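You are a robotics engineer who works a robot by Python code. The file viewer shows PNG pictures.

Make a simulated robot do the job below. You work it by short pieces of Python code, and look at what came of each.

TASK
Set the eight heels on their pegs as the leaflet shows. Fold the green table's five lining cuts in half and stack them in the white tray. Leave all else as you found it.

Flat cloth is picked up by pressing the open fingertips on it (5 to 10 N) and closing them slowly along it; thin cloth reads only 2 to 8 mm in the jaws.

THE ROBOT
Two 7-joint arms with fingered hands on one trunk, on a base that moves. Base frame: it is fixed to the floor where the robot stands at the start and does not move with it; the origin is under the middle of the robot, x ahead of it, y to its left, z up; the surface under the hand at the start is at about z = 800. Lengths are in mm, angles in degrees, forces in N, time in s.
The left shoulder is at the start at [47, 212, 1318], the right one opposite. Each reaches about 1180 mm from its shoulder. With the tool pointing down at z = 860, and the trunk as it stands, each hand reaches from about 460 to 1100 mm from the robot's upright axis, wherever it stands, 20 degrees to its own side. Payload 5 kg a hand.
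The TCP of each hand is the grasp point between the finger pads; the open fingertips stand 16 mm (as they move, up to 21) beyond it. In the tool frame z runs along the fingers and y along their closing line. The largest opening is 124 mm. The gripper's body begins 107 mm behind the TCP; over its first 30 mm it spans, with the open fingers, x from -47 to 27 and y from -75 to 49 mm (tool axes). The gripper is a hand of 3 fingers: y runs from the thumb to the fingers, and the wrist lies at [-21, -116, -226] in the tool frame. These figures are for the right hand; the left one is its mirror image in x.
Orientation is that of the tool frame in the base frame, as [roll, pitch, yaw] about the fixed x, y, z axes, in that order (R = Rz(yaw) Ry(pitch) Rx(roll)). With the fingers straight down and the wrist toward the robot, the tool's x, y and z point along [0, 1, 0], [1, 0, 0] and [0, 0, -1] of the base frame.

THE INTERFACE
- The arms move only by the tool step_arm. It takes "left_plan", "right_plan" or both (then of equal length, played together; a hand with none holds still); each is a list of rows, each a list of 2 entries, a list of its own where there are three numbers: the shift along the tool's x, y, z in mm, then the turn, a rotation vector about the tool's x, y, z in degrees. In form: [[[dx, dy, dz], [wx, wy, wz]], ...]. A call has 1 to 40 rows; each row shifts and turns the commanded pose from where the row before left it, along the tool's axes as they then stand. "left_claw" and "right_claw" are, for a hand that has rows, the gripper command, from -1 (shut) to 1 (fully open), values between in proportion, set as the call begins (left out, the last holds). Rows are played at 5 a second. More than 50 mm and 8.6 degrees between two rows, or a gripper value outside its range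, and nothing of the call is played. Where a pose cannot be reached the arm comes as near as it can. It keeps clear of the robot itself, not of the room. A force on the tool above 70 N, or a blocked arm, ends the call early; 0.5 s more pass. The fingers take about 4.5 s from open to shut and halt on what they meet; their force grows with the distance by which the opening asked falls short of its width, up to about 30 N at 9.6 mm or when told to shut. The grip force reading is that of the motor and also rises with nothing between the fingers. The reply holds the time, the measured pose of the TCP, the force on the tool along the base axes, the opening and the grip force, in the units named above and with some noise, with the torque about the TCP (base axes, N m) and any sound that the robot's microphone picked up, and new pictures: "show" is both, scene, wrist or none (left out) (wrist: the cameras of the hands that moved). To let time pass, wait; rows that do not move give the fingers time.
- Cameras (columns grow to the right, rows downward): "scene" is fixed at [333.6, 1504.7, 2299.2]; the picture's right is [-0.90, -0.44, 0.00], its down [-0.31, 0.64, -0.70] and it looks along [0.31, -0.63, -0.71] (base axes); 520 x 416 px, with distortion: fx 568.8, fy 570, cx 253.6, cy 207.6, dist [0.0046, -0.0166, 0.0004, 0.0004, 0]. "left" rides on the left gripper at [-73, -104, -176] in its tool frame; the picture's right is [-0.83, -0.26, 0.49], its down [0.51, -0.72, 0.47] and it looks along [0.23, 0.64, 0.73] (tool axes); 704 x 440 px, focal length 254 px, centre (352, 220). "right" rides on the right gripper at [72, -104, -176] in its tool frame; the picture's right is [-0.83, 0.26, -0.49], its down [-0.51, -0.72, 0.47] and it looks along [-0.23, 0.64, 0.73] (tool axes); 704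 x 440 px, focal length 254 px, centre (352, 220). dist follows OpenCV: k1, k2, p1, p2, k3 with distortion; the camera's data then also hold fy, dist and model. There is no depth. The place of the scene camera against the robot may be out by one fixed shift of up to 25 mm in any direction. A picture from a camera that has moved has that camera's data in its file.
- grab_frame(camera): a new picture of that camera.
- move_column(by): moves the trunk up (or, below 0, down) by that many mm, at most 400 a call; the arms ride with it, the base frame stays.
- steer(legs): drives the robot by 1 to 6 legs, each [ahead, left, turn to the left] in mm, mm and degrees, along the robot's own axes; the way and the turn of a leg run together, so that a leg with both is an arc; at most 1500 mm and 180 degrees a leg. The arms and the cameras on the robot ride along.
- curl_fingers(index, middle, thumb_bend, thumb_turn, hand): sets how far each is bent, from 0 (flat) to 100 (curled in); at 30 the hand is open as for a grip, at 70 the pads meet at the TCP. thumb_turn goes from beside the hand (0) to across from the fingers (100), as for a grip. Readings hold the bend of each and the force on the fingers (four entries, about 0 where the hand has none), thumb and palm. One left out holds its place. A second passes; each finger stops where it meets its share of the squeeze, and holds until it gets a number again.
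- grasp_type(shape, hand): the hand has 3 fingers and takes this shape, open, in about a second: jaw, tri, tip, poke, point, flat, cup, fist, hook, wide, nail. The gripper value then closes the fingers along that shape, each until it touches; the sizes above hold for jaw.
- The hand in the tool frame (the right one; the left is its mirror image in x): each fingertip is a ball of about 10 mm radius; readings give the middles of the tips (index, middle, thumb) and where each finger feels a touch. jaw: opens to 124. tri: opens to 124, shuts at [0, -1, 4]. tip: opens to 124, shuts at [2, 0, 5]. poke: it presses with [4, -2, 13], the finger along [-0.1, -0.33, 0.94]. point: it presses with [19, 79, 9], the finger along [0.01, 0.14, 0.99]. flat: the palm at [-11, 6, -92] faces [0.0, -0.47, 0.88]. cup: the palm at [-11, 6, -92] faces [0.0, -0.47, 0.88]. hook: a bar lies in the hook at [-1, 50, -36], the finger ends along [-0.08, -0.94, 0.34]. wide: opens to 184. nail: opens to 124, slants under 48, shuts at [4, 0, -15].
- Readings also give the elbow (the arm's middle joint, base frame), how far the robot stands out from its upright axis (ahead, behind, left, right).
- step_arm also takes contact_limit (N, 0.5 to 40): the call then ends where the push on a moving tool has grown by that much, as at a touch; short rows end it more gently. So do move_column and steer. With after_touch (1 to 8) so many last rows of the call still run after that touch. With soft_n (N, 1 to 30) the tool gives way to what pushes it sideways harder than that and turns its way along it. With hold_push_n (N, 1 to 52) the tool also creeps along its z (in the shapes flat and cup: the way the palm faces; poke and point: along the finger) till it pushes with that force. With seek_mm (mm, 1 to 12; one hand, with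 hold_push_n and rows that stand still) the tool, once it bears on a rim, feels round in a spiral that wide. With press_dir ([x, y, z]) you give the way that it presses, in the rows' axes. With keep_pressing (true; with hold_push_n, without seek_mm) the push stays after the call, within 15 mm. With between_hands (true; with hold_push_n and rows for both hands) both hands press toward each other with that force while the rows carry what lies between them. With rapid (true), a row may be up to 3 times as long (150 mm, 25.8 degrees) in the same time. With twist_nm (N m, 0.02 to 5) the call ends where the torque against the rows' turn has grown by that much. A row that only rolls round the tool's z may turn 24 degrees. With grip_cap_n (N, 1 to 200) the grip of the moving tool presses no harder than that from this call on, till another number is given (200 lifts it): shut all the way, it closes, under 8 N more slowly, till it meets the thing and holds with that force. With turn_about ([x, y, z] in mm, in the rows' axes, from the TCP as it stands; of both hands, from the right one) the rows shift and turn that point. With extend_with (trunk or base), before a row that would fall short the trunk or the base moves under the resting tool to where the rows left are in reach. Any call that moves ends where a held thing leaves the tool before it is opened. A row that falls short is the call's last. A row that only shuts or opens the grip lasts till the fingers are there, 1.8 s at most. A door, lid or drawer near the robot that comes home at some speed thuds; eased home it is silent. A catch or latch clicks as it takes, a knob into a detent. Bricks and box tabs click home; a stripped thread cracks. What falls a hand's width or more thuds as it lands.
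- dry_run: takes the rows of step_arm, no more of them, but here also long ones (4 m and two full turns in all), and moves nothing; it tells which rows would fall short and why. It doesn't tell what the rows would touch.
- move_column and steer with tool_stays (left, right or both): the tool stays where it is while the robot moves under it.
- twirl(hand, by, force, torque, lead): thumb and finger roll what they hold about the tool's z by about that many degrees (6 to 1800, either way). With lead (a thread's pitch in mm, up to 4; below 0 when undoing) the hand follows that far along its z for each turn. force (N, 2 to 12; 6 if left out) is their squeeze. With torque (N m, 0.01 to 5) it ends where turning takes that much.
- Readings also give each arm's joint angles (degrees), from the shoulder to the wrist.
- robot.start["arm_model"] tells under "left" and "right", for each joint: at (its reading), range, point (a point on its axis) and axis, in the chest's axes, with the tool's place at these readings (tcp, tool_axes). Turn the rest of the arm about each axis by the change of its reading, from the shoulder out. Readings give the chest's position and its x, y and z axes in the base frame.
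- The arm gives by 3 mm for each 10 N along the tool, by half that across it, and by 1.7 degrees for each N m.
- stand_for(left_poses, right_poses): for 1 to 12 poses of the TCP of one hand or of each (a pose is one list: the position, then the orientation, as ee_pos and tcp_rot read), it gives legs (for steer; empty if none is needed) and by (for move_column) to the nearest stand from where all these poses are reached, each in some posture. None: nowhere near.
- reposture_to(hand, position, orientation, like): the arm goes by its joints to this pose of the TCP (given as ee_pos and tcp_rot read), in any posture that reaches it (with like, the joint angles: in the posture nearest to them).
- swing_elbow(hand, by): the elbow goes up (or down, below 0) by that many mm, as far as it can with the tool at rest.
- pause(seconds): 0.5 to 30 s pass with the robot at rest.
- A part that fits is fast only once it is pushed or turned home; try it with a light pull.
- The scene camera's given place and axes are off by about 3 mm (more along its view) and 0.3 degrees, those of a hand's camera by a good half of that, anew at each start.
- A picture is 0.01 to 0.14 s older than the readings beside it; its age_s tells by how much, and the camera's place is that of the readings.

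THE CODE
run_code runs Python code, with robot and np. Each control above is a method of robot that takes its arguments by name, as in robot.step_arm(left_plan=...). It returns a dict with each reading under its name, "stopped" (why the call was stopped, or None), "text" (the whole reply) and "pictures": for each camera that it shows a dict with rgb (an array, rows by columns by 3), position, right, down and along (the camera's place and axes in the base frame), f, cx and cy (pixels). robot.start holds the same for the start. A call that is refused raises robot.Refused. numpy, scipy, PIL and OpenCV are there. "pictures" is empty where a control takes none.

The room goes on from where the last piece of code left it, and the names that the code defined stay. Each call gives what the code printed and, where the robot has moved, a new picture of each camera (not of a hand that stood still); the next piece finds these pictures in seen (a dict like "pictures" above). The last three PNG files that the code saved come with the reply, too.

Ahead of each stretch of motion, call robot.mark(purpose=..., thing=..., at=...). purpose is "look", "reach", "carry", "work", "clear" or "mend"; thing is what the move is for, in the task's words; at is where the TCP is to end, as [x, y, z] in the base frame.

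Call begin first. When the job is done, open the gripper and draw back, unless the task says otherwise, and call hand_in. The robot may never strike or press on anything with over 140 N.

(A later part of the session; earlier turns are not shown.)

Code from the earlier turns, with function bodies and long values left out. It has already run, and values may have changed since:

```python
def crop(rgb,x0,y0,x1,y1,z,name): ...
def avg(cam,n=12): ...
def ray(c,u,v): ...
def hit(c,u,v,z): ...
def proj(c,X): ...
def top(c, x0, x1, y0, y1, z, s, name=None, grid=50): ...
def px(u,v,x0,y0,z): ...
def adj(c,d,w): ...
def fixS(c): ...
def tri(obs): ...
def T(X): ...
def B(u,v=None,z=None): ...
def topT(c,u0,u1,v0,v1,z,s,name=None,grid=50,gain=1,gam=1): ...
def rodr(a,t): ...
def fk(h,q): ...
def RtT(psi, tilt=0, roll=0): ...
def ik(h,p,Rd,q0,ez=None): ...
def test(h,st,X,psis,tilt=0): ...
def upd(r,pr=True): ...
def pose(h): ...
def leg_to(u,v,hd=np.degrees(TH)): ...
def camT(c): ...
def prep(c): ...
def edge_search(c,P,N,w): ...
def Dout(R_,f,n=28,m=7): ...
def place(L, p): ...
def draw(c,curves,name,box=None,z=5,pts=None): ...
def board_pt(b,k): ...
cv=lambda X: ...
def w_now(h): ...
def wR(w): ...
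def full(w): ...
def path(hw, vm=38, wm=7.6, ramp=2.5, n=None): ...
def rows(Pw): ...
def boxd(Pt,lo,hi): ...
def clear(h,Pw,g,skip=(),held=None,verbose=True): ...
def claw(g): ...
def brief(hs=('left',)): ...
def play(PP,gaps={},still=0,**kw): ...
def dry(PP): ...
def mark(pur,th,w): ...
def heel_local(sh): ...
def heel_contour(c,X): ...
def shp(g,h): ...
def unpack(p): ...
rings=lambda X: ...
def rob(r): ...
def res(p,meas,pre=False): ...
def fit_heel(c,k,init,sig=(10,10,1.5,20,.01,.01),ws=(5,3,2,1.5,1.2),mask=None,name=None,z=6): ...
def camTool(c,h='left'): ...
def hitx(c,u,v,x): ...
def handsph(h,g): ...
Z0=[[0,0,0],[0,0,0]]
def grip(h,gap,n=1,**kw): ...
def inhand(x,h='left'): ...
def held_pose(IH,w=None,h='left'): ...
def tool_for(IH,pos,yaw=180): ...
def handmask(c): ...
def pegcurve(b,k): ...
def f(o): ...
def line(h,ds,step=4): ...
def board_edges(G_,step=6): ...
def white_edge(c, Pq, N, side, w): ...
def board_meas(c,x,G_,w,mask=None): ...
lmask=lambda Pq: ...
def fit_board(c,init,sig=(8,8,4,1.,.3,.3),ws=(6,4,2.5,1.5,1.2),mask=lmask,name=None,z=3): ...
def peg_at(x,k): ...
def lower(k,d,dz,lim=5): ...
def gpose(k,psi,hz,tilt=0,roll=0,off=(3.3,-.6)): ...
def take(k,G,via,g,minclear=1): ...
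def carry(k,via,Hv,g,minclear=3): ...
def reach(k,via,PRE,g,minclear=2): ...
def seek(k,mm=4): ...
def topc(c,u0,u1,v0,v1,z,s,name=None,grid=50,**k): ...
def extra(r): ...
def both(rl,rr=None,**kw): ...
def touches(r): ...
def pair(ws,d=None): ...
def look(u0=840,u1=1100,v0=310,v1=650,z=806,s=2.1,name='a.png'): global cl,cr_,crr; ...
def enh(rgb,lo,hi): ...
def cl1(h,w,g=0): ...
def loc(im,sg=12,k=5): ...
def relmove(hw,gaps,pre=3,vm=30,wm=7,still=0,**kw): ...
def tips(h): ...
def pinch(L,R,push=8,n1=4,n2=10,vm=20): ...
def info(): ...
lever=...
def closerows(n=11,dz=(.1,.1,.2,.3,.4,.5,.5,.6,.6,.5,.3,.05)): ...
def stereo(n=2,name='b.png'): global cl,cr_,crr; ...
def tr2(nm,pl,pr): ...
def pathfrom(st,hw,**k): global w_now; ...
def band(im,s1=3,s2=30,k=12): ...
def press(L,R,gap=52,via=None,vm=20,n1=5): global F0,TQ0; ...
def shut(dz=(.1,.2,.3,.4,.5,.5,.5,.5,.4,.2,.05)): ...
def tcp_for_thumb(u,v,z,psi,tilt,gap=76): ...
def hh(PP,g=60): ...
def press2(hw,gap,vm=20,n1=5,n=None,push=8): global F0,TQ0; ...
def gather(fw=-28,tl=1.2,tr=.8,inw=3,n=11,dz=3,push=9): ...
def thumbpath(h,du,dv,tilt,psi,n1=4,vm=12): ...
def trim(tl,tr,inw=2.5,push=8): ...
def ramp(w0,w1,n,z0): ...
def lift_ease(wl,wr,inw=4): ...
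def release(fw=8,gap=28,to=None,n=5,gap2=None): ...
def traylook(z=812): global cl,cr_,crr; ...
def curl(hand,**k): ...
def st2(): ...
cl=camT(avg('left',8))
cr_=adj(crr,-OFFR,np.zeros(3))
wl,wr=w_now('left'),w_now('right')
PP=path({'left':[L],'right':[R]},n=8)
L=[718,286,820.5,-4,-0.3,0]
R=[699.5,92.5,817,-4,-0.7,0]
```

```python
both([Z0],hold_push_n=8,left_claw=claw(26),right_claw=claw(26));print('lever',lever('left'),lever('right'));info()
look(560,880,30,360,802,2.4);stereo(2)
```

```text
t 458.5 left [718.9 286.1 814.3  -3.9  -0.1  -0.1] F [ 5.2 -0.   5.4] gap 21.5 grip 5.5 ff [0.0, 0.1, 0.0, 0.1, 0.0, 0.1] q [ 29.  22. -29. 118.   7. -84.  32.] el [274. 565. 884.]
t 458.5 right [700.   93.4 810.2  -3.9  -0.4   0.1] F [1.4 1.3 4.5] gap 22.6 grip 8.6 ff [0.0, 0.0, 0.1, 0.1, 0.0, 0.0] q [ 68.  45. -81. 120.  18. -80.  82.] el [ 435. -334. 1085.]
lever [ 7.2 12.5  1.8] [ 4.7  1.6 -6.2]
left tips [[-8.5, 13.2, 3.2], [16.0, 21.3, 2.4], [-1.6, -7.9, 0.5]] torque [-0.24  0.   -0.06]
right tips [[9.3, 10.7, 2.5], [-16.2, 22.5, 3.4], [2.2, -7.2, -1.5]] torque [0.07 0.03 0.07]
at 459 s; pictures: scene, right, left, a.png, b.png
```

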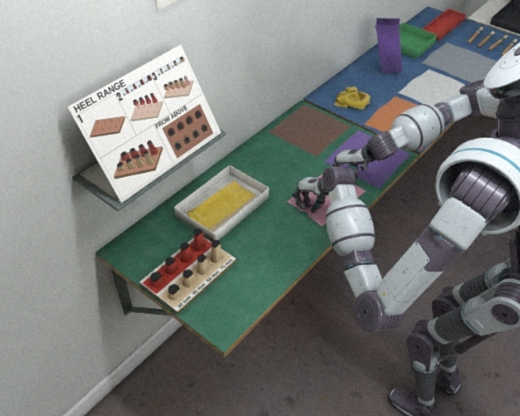

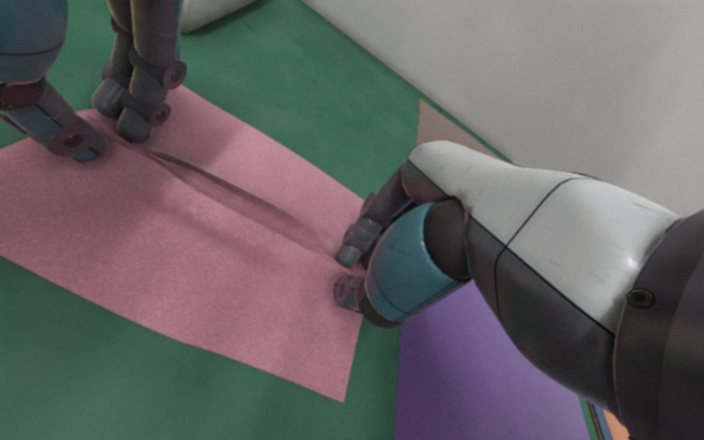

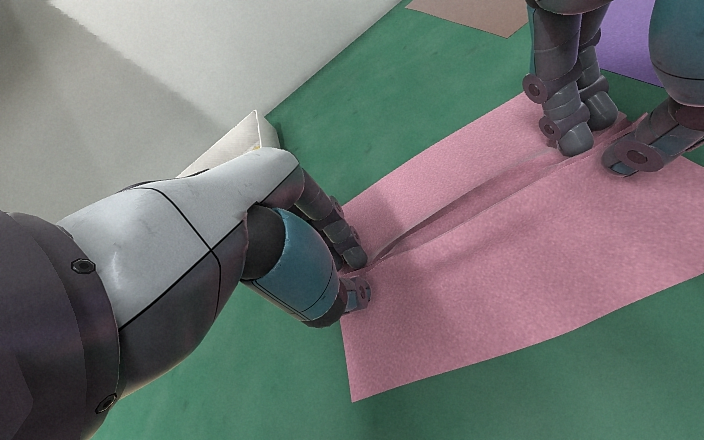

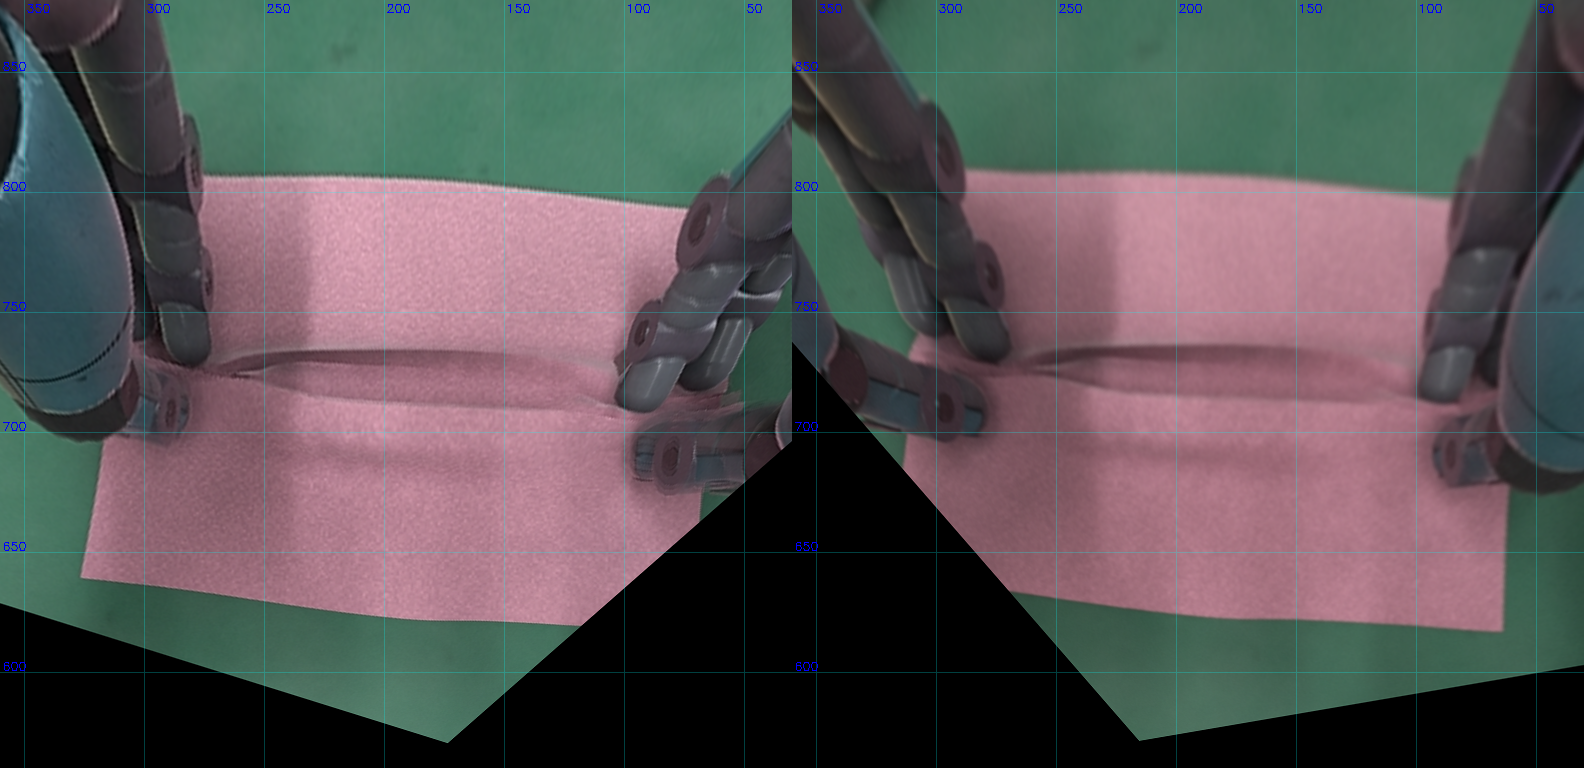

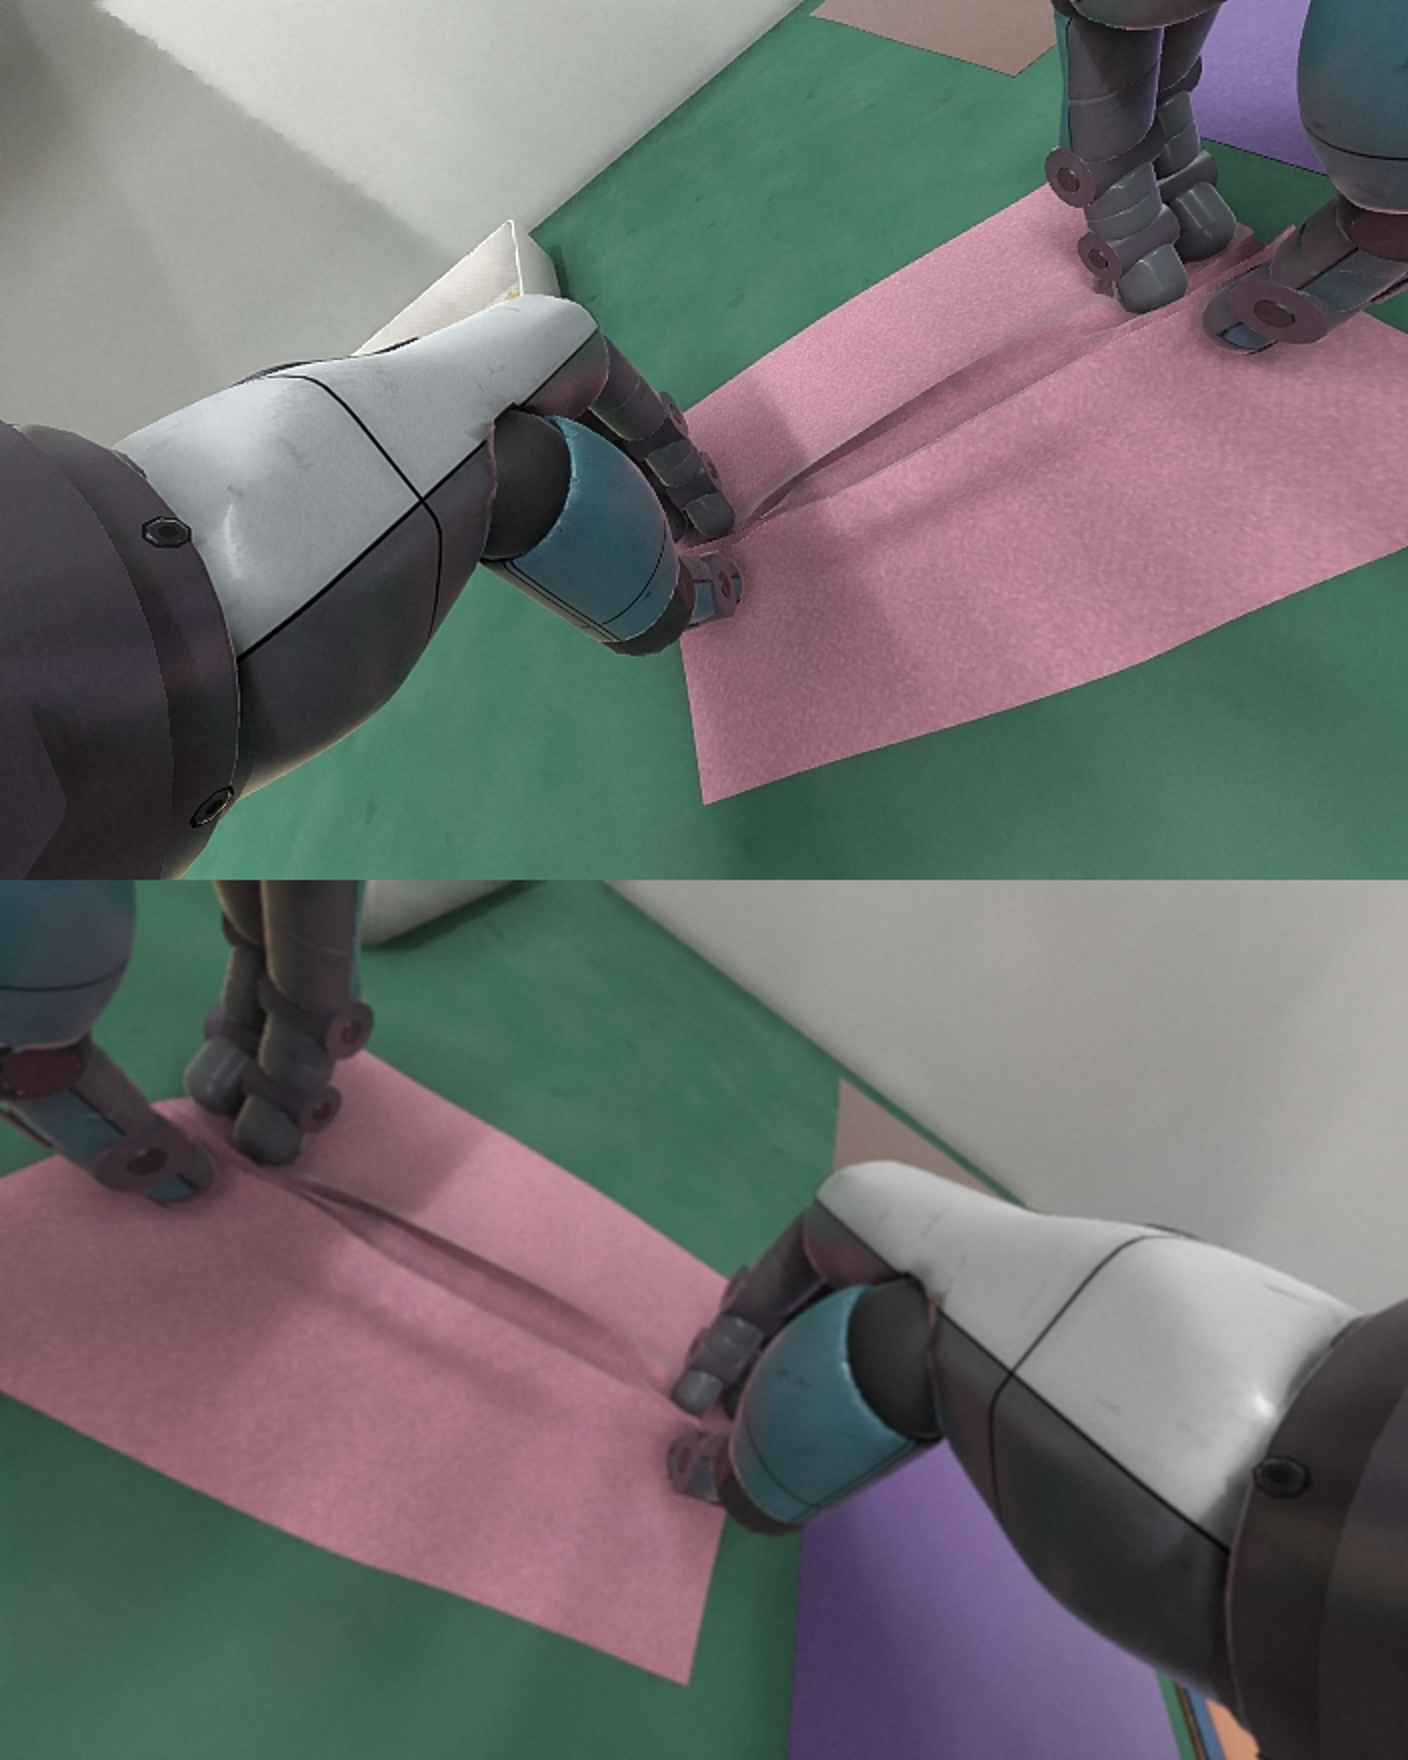

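```python
r=both([Z0]*2,hold_push_n=8,left_claw=-1,right_claw=-1,grip_cap_n=22);info()
wl,wr=w_now('left'),w_now('right')
if not r['stopped']:
    mark('carry','pink lining cut',[719,282,822]);lift_ease(wl,wr)
stereo(2)
```

```text
t 460.5 left [718.5 285.5 816.1  -3.9  -0.   -0.1] F [4.4 0.3 8.9] gap 8.4 grip 22.5 ff [0.1, 0.0, 0.0, 0.0, 0.1, 0.0] q [ 29.  22. -29. 118.   7. -84.  32.] el [275. 565. 884.]
t 460.5 right [698.1  92.8 810.5  -4.   -0.7   0.1] F [-2.  -0.4  6.6] gap 9.9 grip 22.2 ff [0.1, 0.0, 0.0, 0.0, 0.3, 0.0] q [ 68.  45. -81. 120.  19. -80.  82.] el [ 435. -335. 1086.]
left tips [[-8.2, 10.9, 5.4], [15.7, 13.2, 3.3], [-0.1, -6.5, 1.6]] torque [-0.34 -0.01 -0.14]
right tips [[8.6, 6.6, 3.0], [-15.8, 13.3, 3.0], [1.5, -10.7, 2.5]] torque [0.07 0.07 0.03]
t 462.2 left [717.5 282.6 818.8  -3.9  -0.5   0.1] F [2.7 1.  2.9] gap 2.0 grip 22.3 ff [0.1, 0.0, 0.0, 0.1, 0.0, 0.0] q [ 30.  22. -29. 119.   6. -85.  32.] el [278. 563. 884.]
t 462.2 right [699.6  96.3 813.5  -4.1  -0.6   0.1] F [ 0.1 -0.6  0.5] gap 4.9 grip 22.2 ff [0.1, 0.0, 0.1, 0.1, 0.0, 0.1] q [ 68.  44. -81. 120.  19. -80.  82.] el [ 438. -333. 1085.]
left tips [[-11.2, 6.5, 5.5], [14.4, 11.3, 3.0], [0.9, -5.7, 1.2]] torque [-0.27  0.1  -0.13]
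right tips [[8.9, 6.9, 3.7], [-16.9, 10.3, 2.1], [-0.7, -9.2, 2.4]] torque [0.1  0.02 0.06]
at 463 s; pictures: scene, right, left, b.png
```

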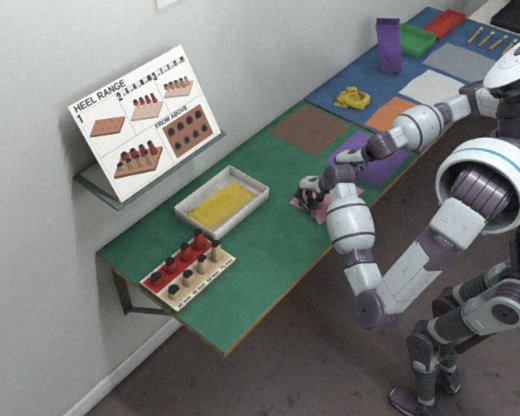

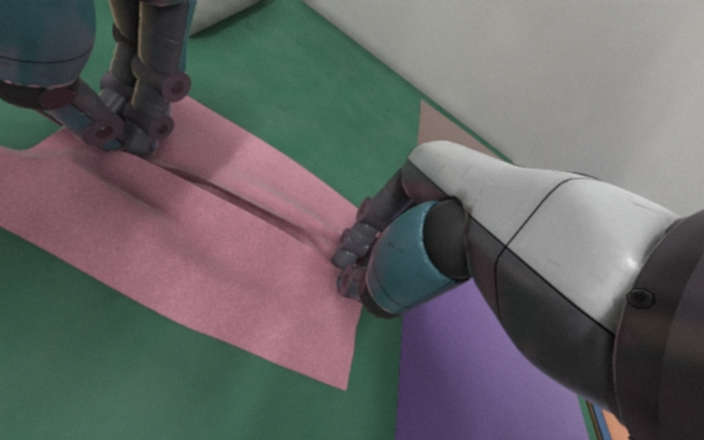

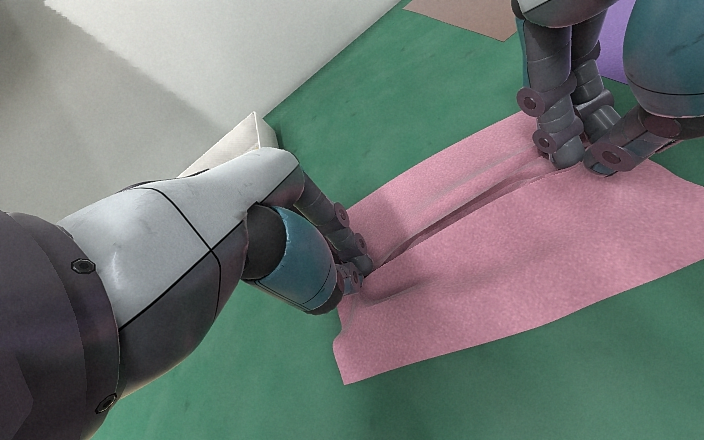

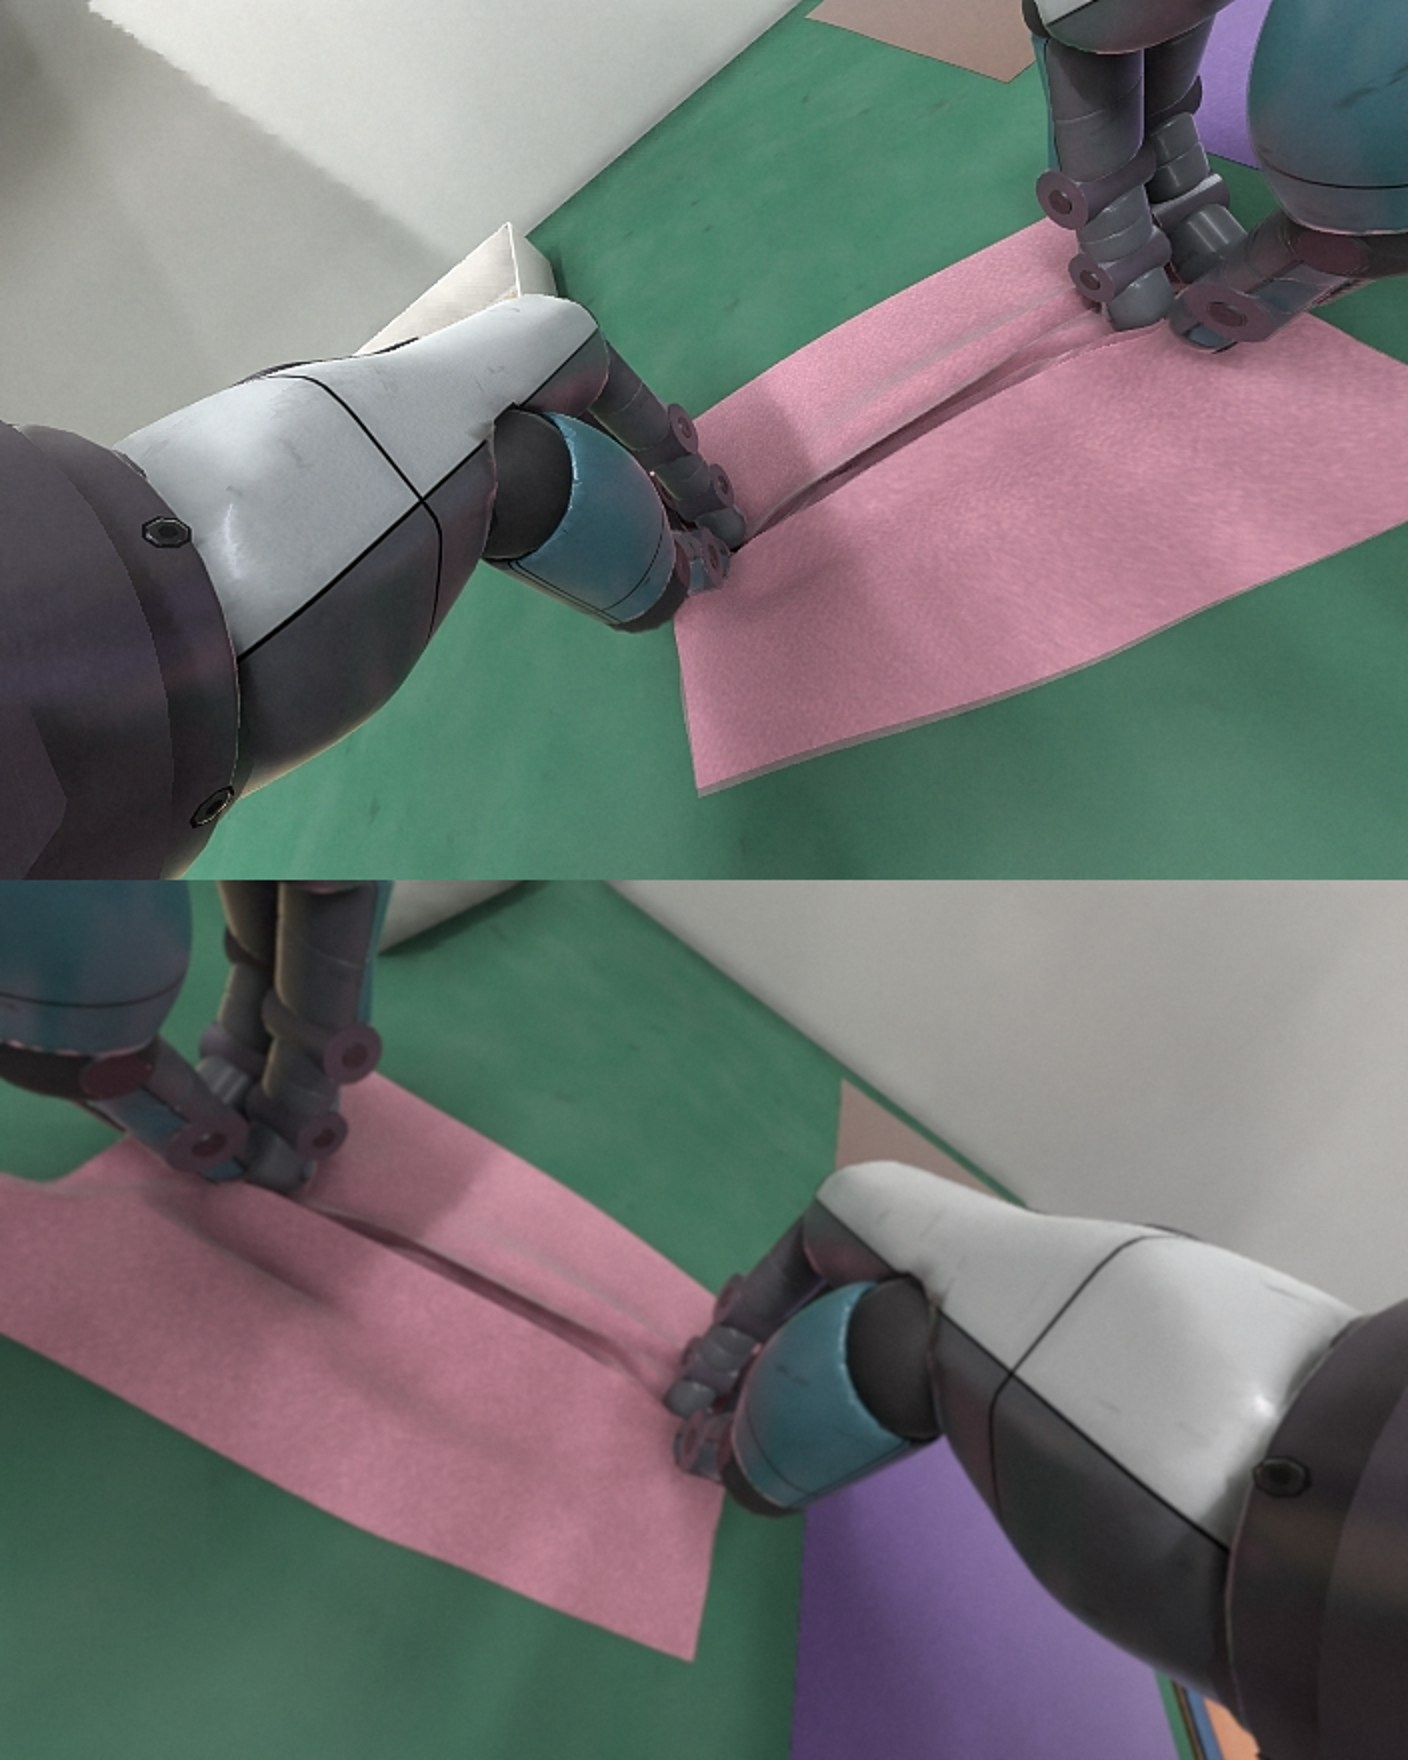

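```python
wl,wr=w_now('left'),w_now('right')
mark('carry','pink lining cut',[719,281,870])
PP=path({'left':[wl+[0,-0.7,48,0,0,0]],'right':[wr+[0,0.7,48,0,0,0]]},vm=10)
play(PP);stereo(2)
```

```text
t 465.1 left [717.1 281.7 864.3  -4.   -0.6   0.1] F [ 1.4  1.1 -1.7] gap 0.3 grip 22.1 ff [0.0, 0.1, 0.1, 0.0, 0.0, 0.0] q [ 32.  21. -28. 122.   8. -91.  31.] el [299. 559. 889.]
t 465.1 right [699.   97.2 861.3  -4.1  -0.7   0.1] F [ 0.2 -0.4  0.2] gap 0.0 grip 22.3 ff [0.0, 0.1, 0.0, 0.0, 0.0, 0.0] q [ 70.  45. -79. 124.  23. -84.  82.] el [ 446. -337. 1102.]
["left joints allow a turn about the tool's z of: [240.0, -40.0]", "right joints allow a turn about the tool's z of: [80.0, -250.0]"]
at 465 s; pictures: scene, right, left, b.png
```

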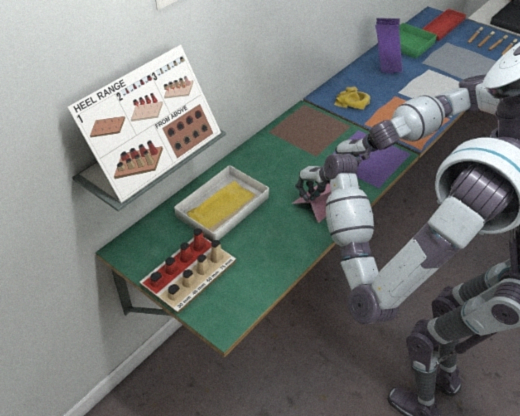

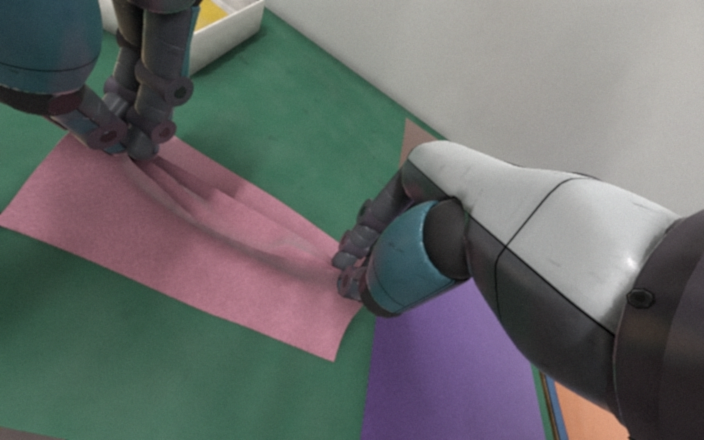

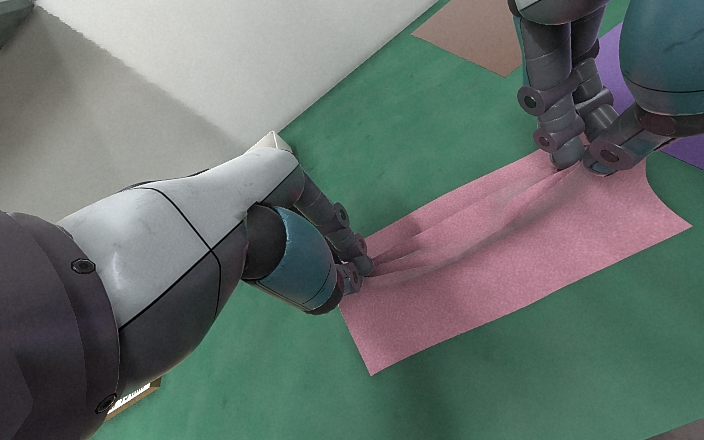

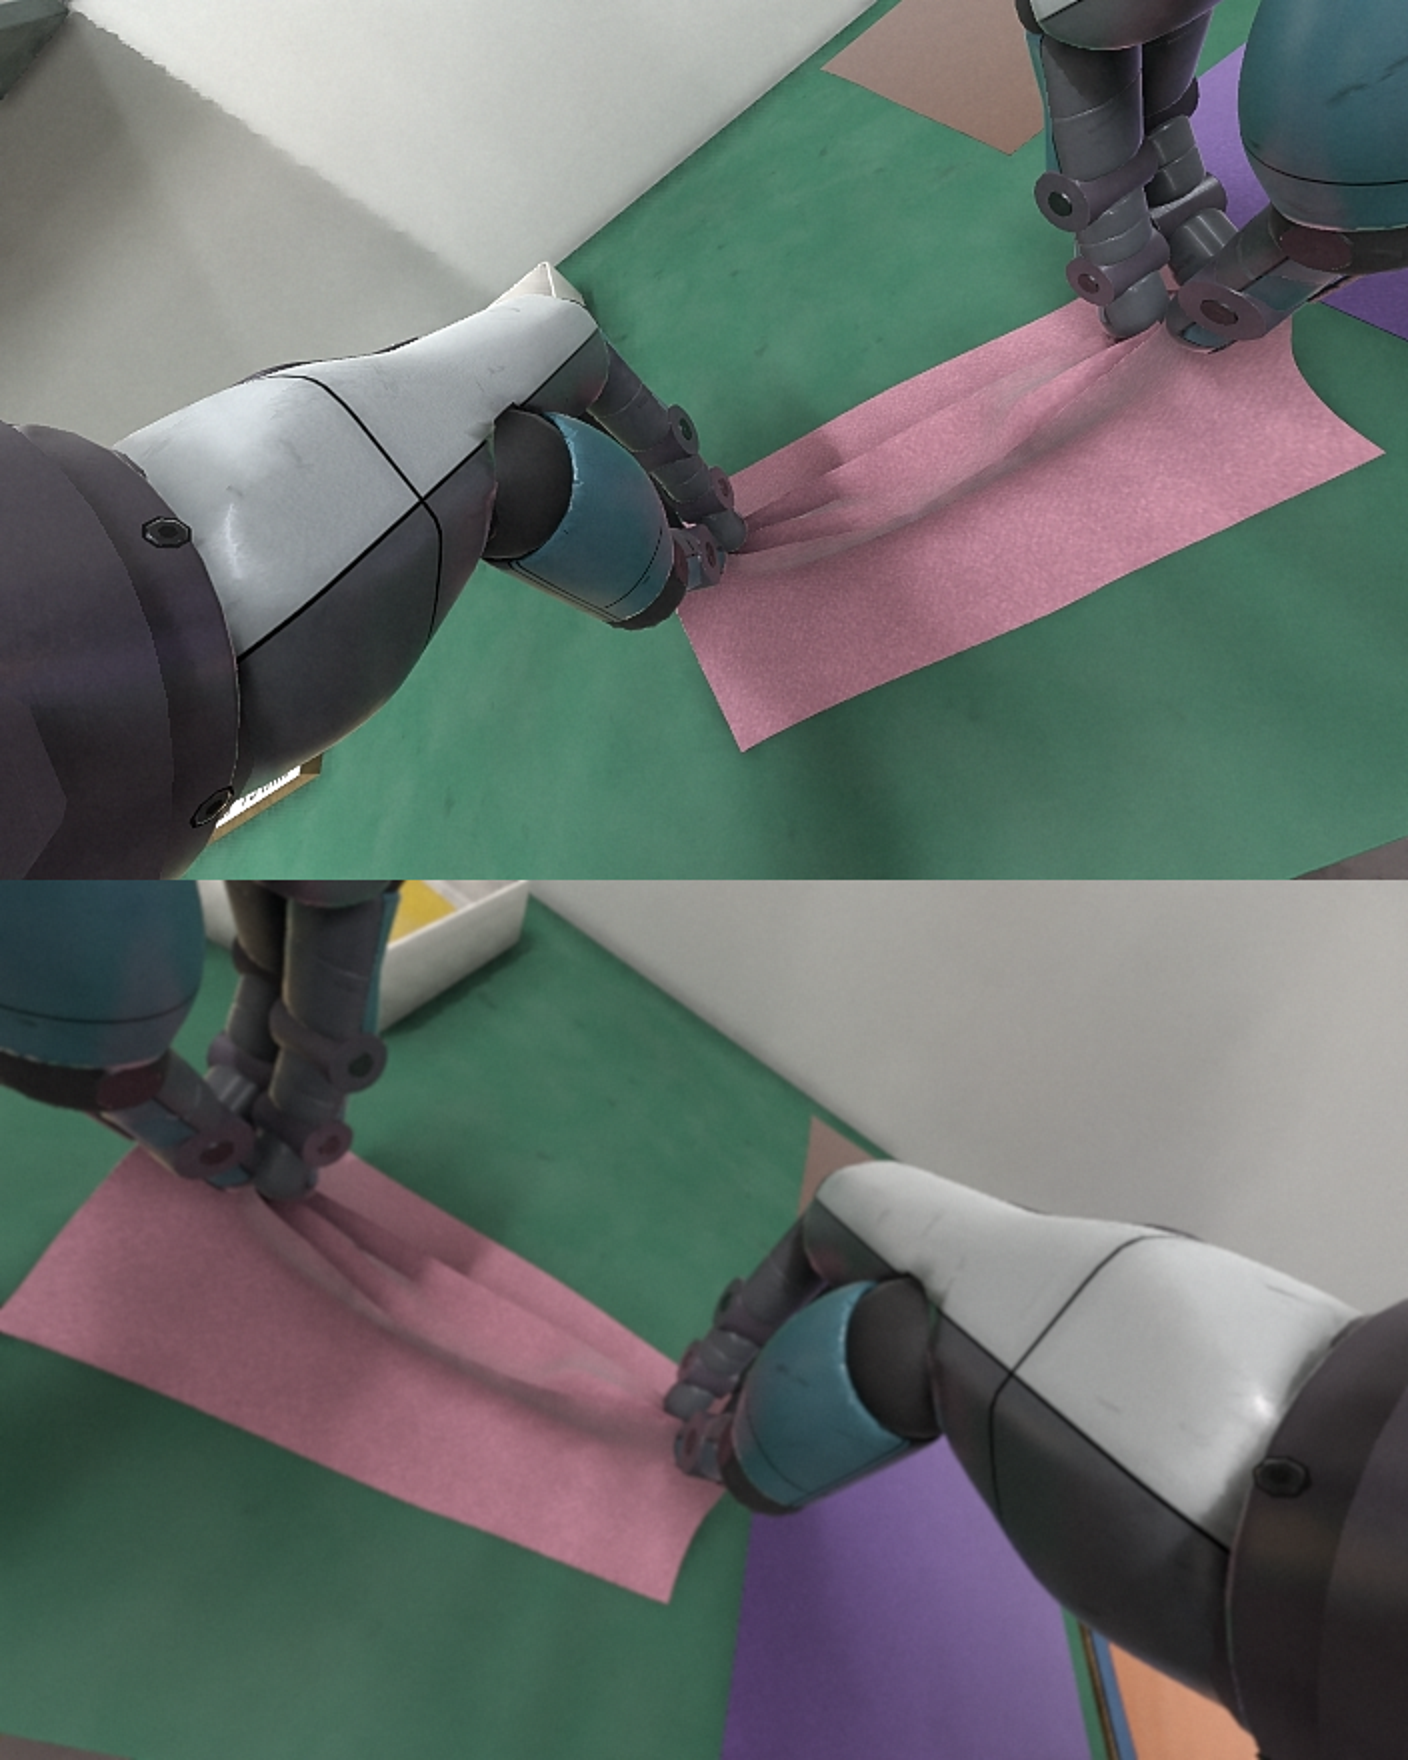

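```python
wl,wr=w_now('left'),w_now('right')
L=[724,283,948,-3,0,0];R=[709,97,944.6,-3,0,0]
mark('carry','pink lining cut',L)
PP=path({'left':[L],'right':[R]},vm=16)
play(PP);stereo(2)
sc=avg('scene',8); crop(sc['rgb'],260,140,380,240,8,'c.png')
```

```text
t 467.2 left [723.5 282.7 948.1  -2.9  -0.3   0. ] F [ 1.3  1.1 -2. ] gap 0.3 grip 22.3 ff [0.0, 0.0, 0.0, 0.1, 0.0, 0.1] q [  39.   19.  -26.  126.   11. -102.   31.] el [350. 544. 903.]
t 467.2 right [708.5  96.7 944.2  -3.   -0.2  -0.1] F [-0.   0.1 -0.6] gap 0.0 grip 21.8 ff [0.0, 0.0, 0.1, 0.0, 0.0, 0.0] q [ 76.  46. -75. 128.  31. -90.  78.] el [ 464. -341. 1135.]
["left joints allow a turn about the tool's z of: [240.0, -30.0]", "right joints allow a turn about the tool's z of: [50.0, -250.0]"]
at 471 s; pictures: scene, right, left, b.png, c.png
```

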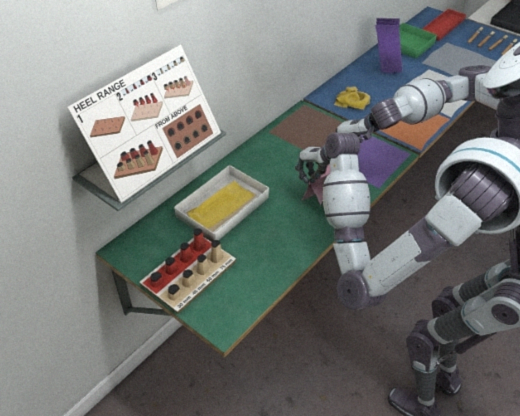

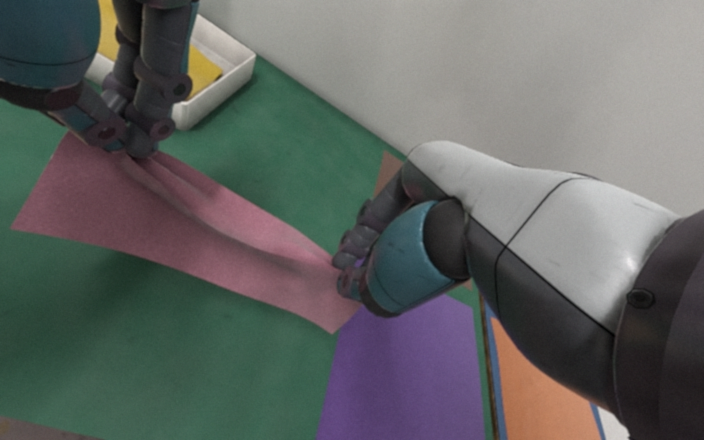

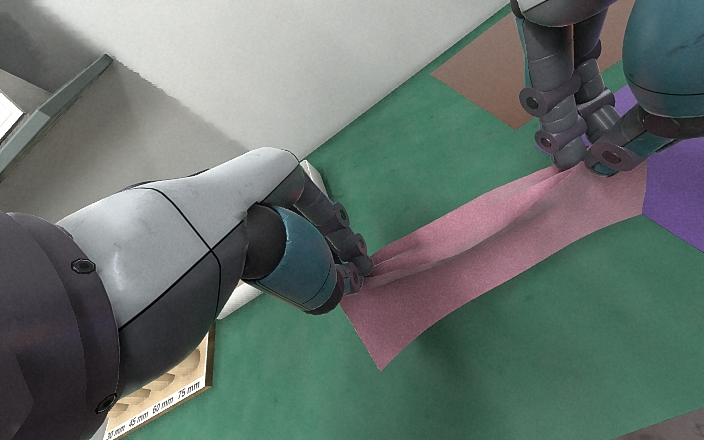

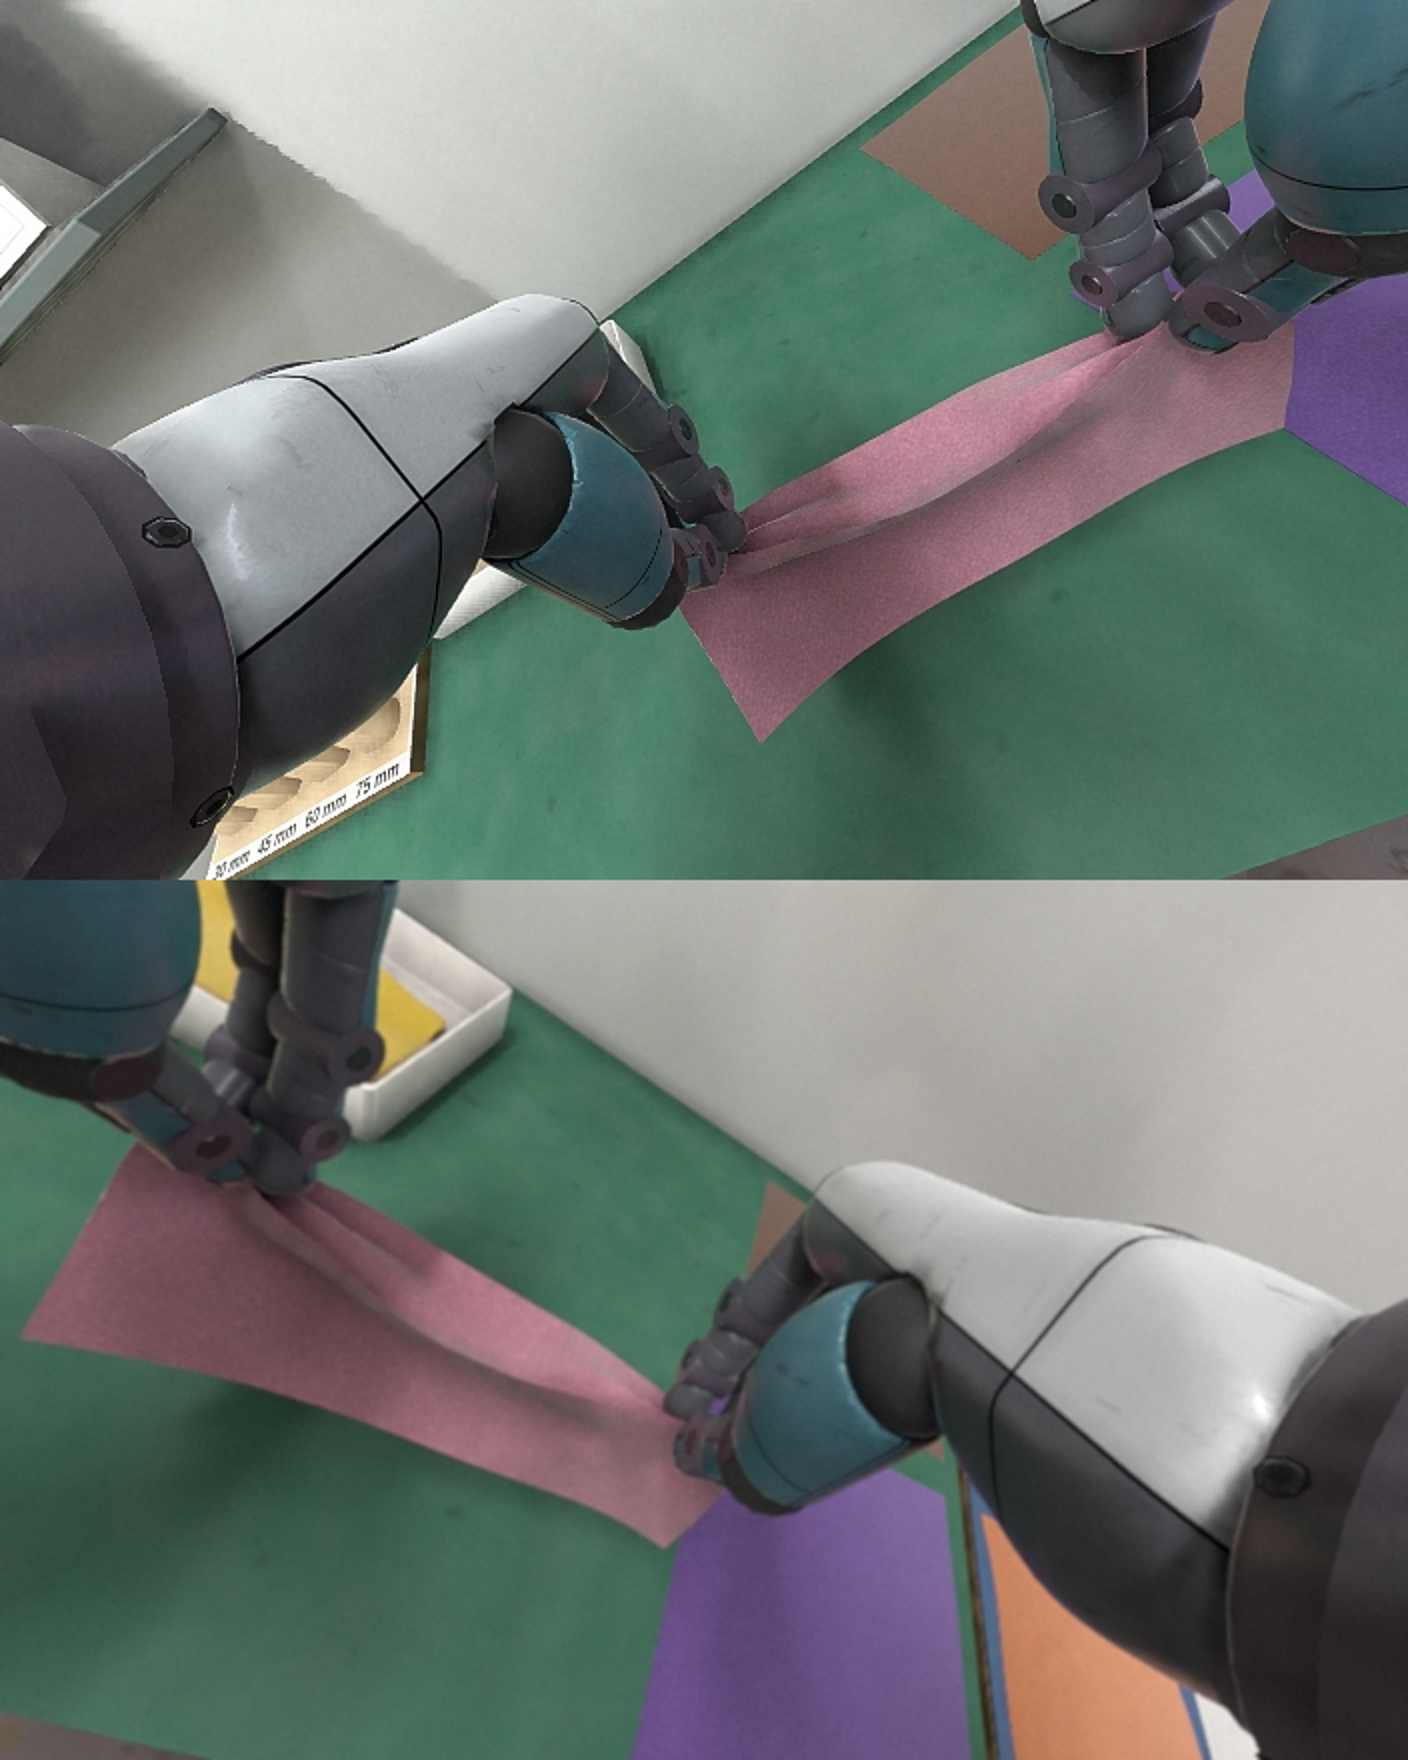

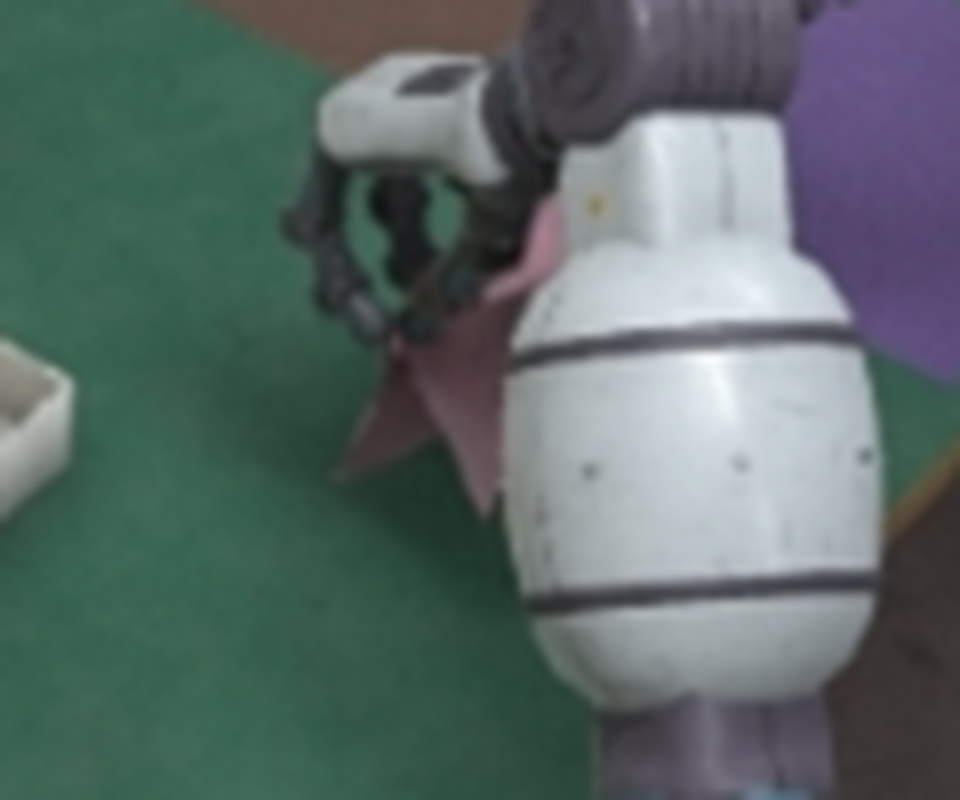

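```python
tr2('NL',(762,742),(21,1337));tr2('NR',(1286,427),(665,1549))
s_=camT(fixS(sc))
print(tri([(cl,(381,371)),(s_,(320.9,205))]))
print(tri([(cr_,(10.5,228.5)),(s_,(320.9,205))]))
for v in(300,315,330):
    d=ray(s_,301.5,200);p=np.array(s_['position']);print(v,(p+d*(v-p[1])/d[1]).round())
wl,wr=w_now('left'),w_now('right');print(wr-wl)
D_RL=np.array([-3.3,-186.5,-3.4])
hw=pair([[765,420,965,-1.5,0,0],[820,560,965,0,0,0],[865,578,952,0,0,0],[918,578,926,0,0,0],[938,578,896,0,0,0]])
hw['right'][0][0]-=5
PP=path(hw,vm=30)
for h in PP: clear(h,PP[h],0)
print(hh(PP,0));dry(PP)
print(np.round(PP['left'][:,:3]));print(np.round(np.linalg.norm((PP['left']-PP['right'])[:,:3],axis=1),1))
```

```text
NL [667.  321.2 864.1] [1.24, 2.05]
NR [692.8  41.  825.6] [2.08, 1.58]
(array([660.89735355, 314.42929698, 879.11597755]), [2.96, 0.68])
(array([662.5245565 , 312.33361069, 876.97416847]), [4.68, 0.81])
300 [750. 300. 834.]
315 [740. 315. 852.]
330 [730. 330. 869.]
[ -15.0209601  -185.97841476   -3.9          -0.1           0.1          -0.1       ]
left 18 rows; ik err 0.0; q [ 49.  30.  -9.  87.  29. -76.   7.] 
right 18 rows; ik err 0.0; q [ 84.   3. -78.  70.  29. -75.  68.] 
(np.float64(17.4), 0, (np.int64(36), np.int64(36)), 40)
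every row is in reach
left fingertips at the last pose, as now bent (base frame): [[1055.0, 314.0, 893.0], [1069.0, 339.0, 893.0], [1051.0, 329.0, 896.0]]
right fingertips at the last pose, as now bent (base frame): [[1013.0, 155.0, 889.0], [1008.0, 130.0, 891.0], [996.0, 148.0, 891.0]]
[[724. 283. 948.]
 [725. 289. 949.]
 [730. 305. 952.]
 [737. 331. 957.]
 [745. 358. 961.]
 [753. 385. 963.]
 [762. 412. 965.]
 [771. 439. 965.]
 [779. 466. 965.]
 [787. 493. 965.]
 [796. 520. 965.]
 [808. 546. 965.]
 [828. 565. 964.]
 [853. 576. 956.]
 [880. 578. 947.]
 [906. 578. 935.]
 [926. 578. 917.]
 [936. 578. 902.]
 [938. 578. 896.]]
[186.6 186.6 186.6 186.7 186.7 186.7 186.7 186.7 186.7 186.7 186.6 186.6 186.6 186.6 186.6 186.6 186.6 186.6 186.6]
at 471 s; pictures: scene
```

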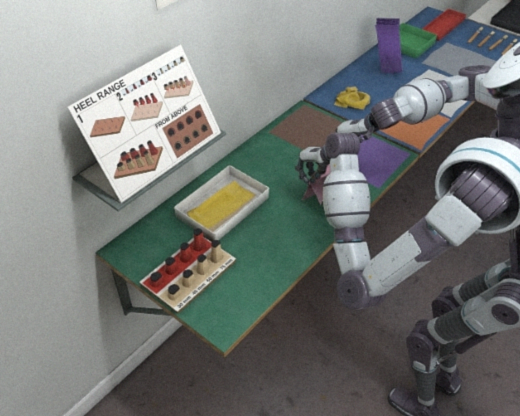

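```python
mark('carry','pink lining cut',[1000,578,832])
play(PP);stereo(2)
sc=avg('scene',8); crop(sc['rgb'],160,150,290,260,8,'c.png')
```

```text
t 474.9 left [939.5 577.6 897.4  -0.1   0.4  -0.1] F [ 1.4  1.3 -1.8] gap 0.3 grip 22.1 ff [0.0, 0.0, 0.0, 0.1, 0.0, 0.0] q [ 49.  30. -10.  87.  29. -75.   7.] el [403. 637. 981.]
t 474.9 right [935.8 391.2 894.3   0.2   0.4   0.1] F [-0.  -0.2  0. ] gap 0.0 grip 22.2 ff [0.1, 0.1, 0.1, 0.0, 0.0, 0.0] q [ 84.   3. -78.  70.  29. -75.  68.] el [ 597.  -15. 1128.]
["left joints allow a turn about the tool's z of: [120.0, -40.0]", "right joints allow a turn about the tool's z of: [50.0, -110.0]"]
at 475 s; pictures: scene, right, left, b.png, c.png
```

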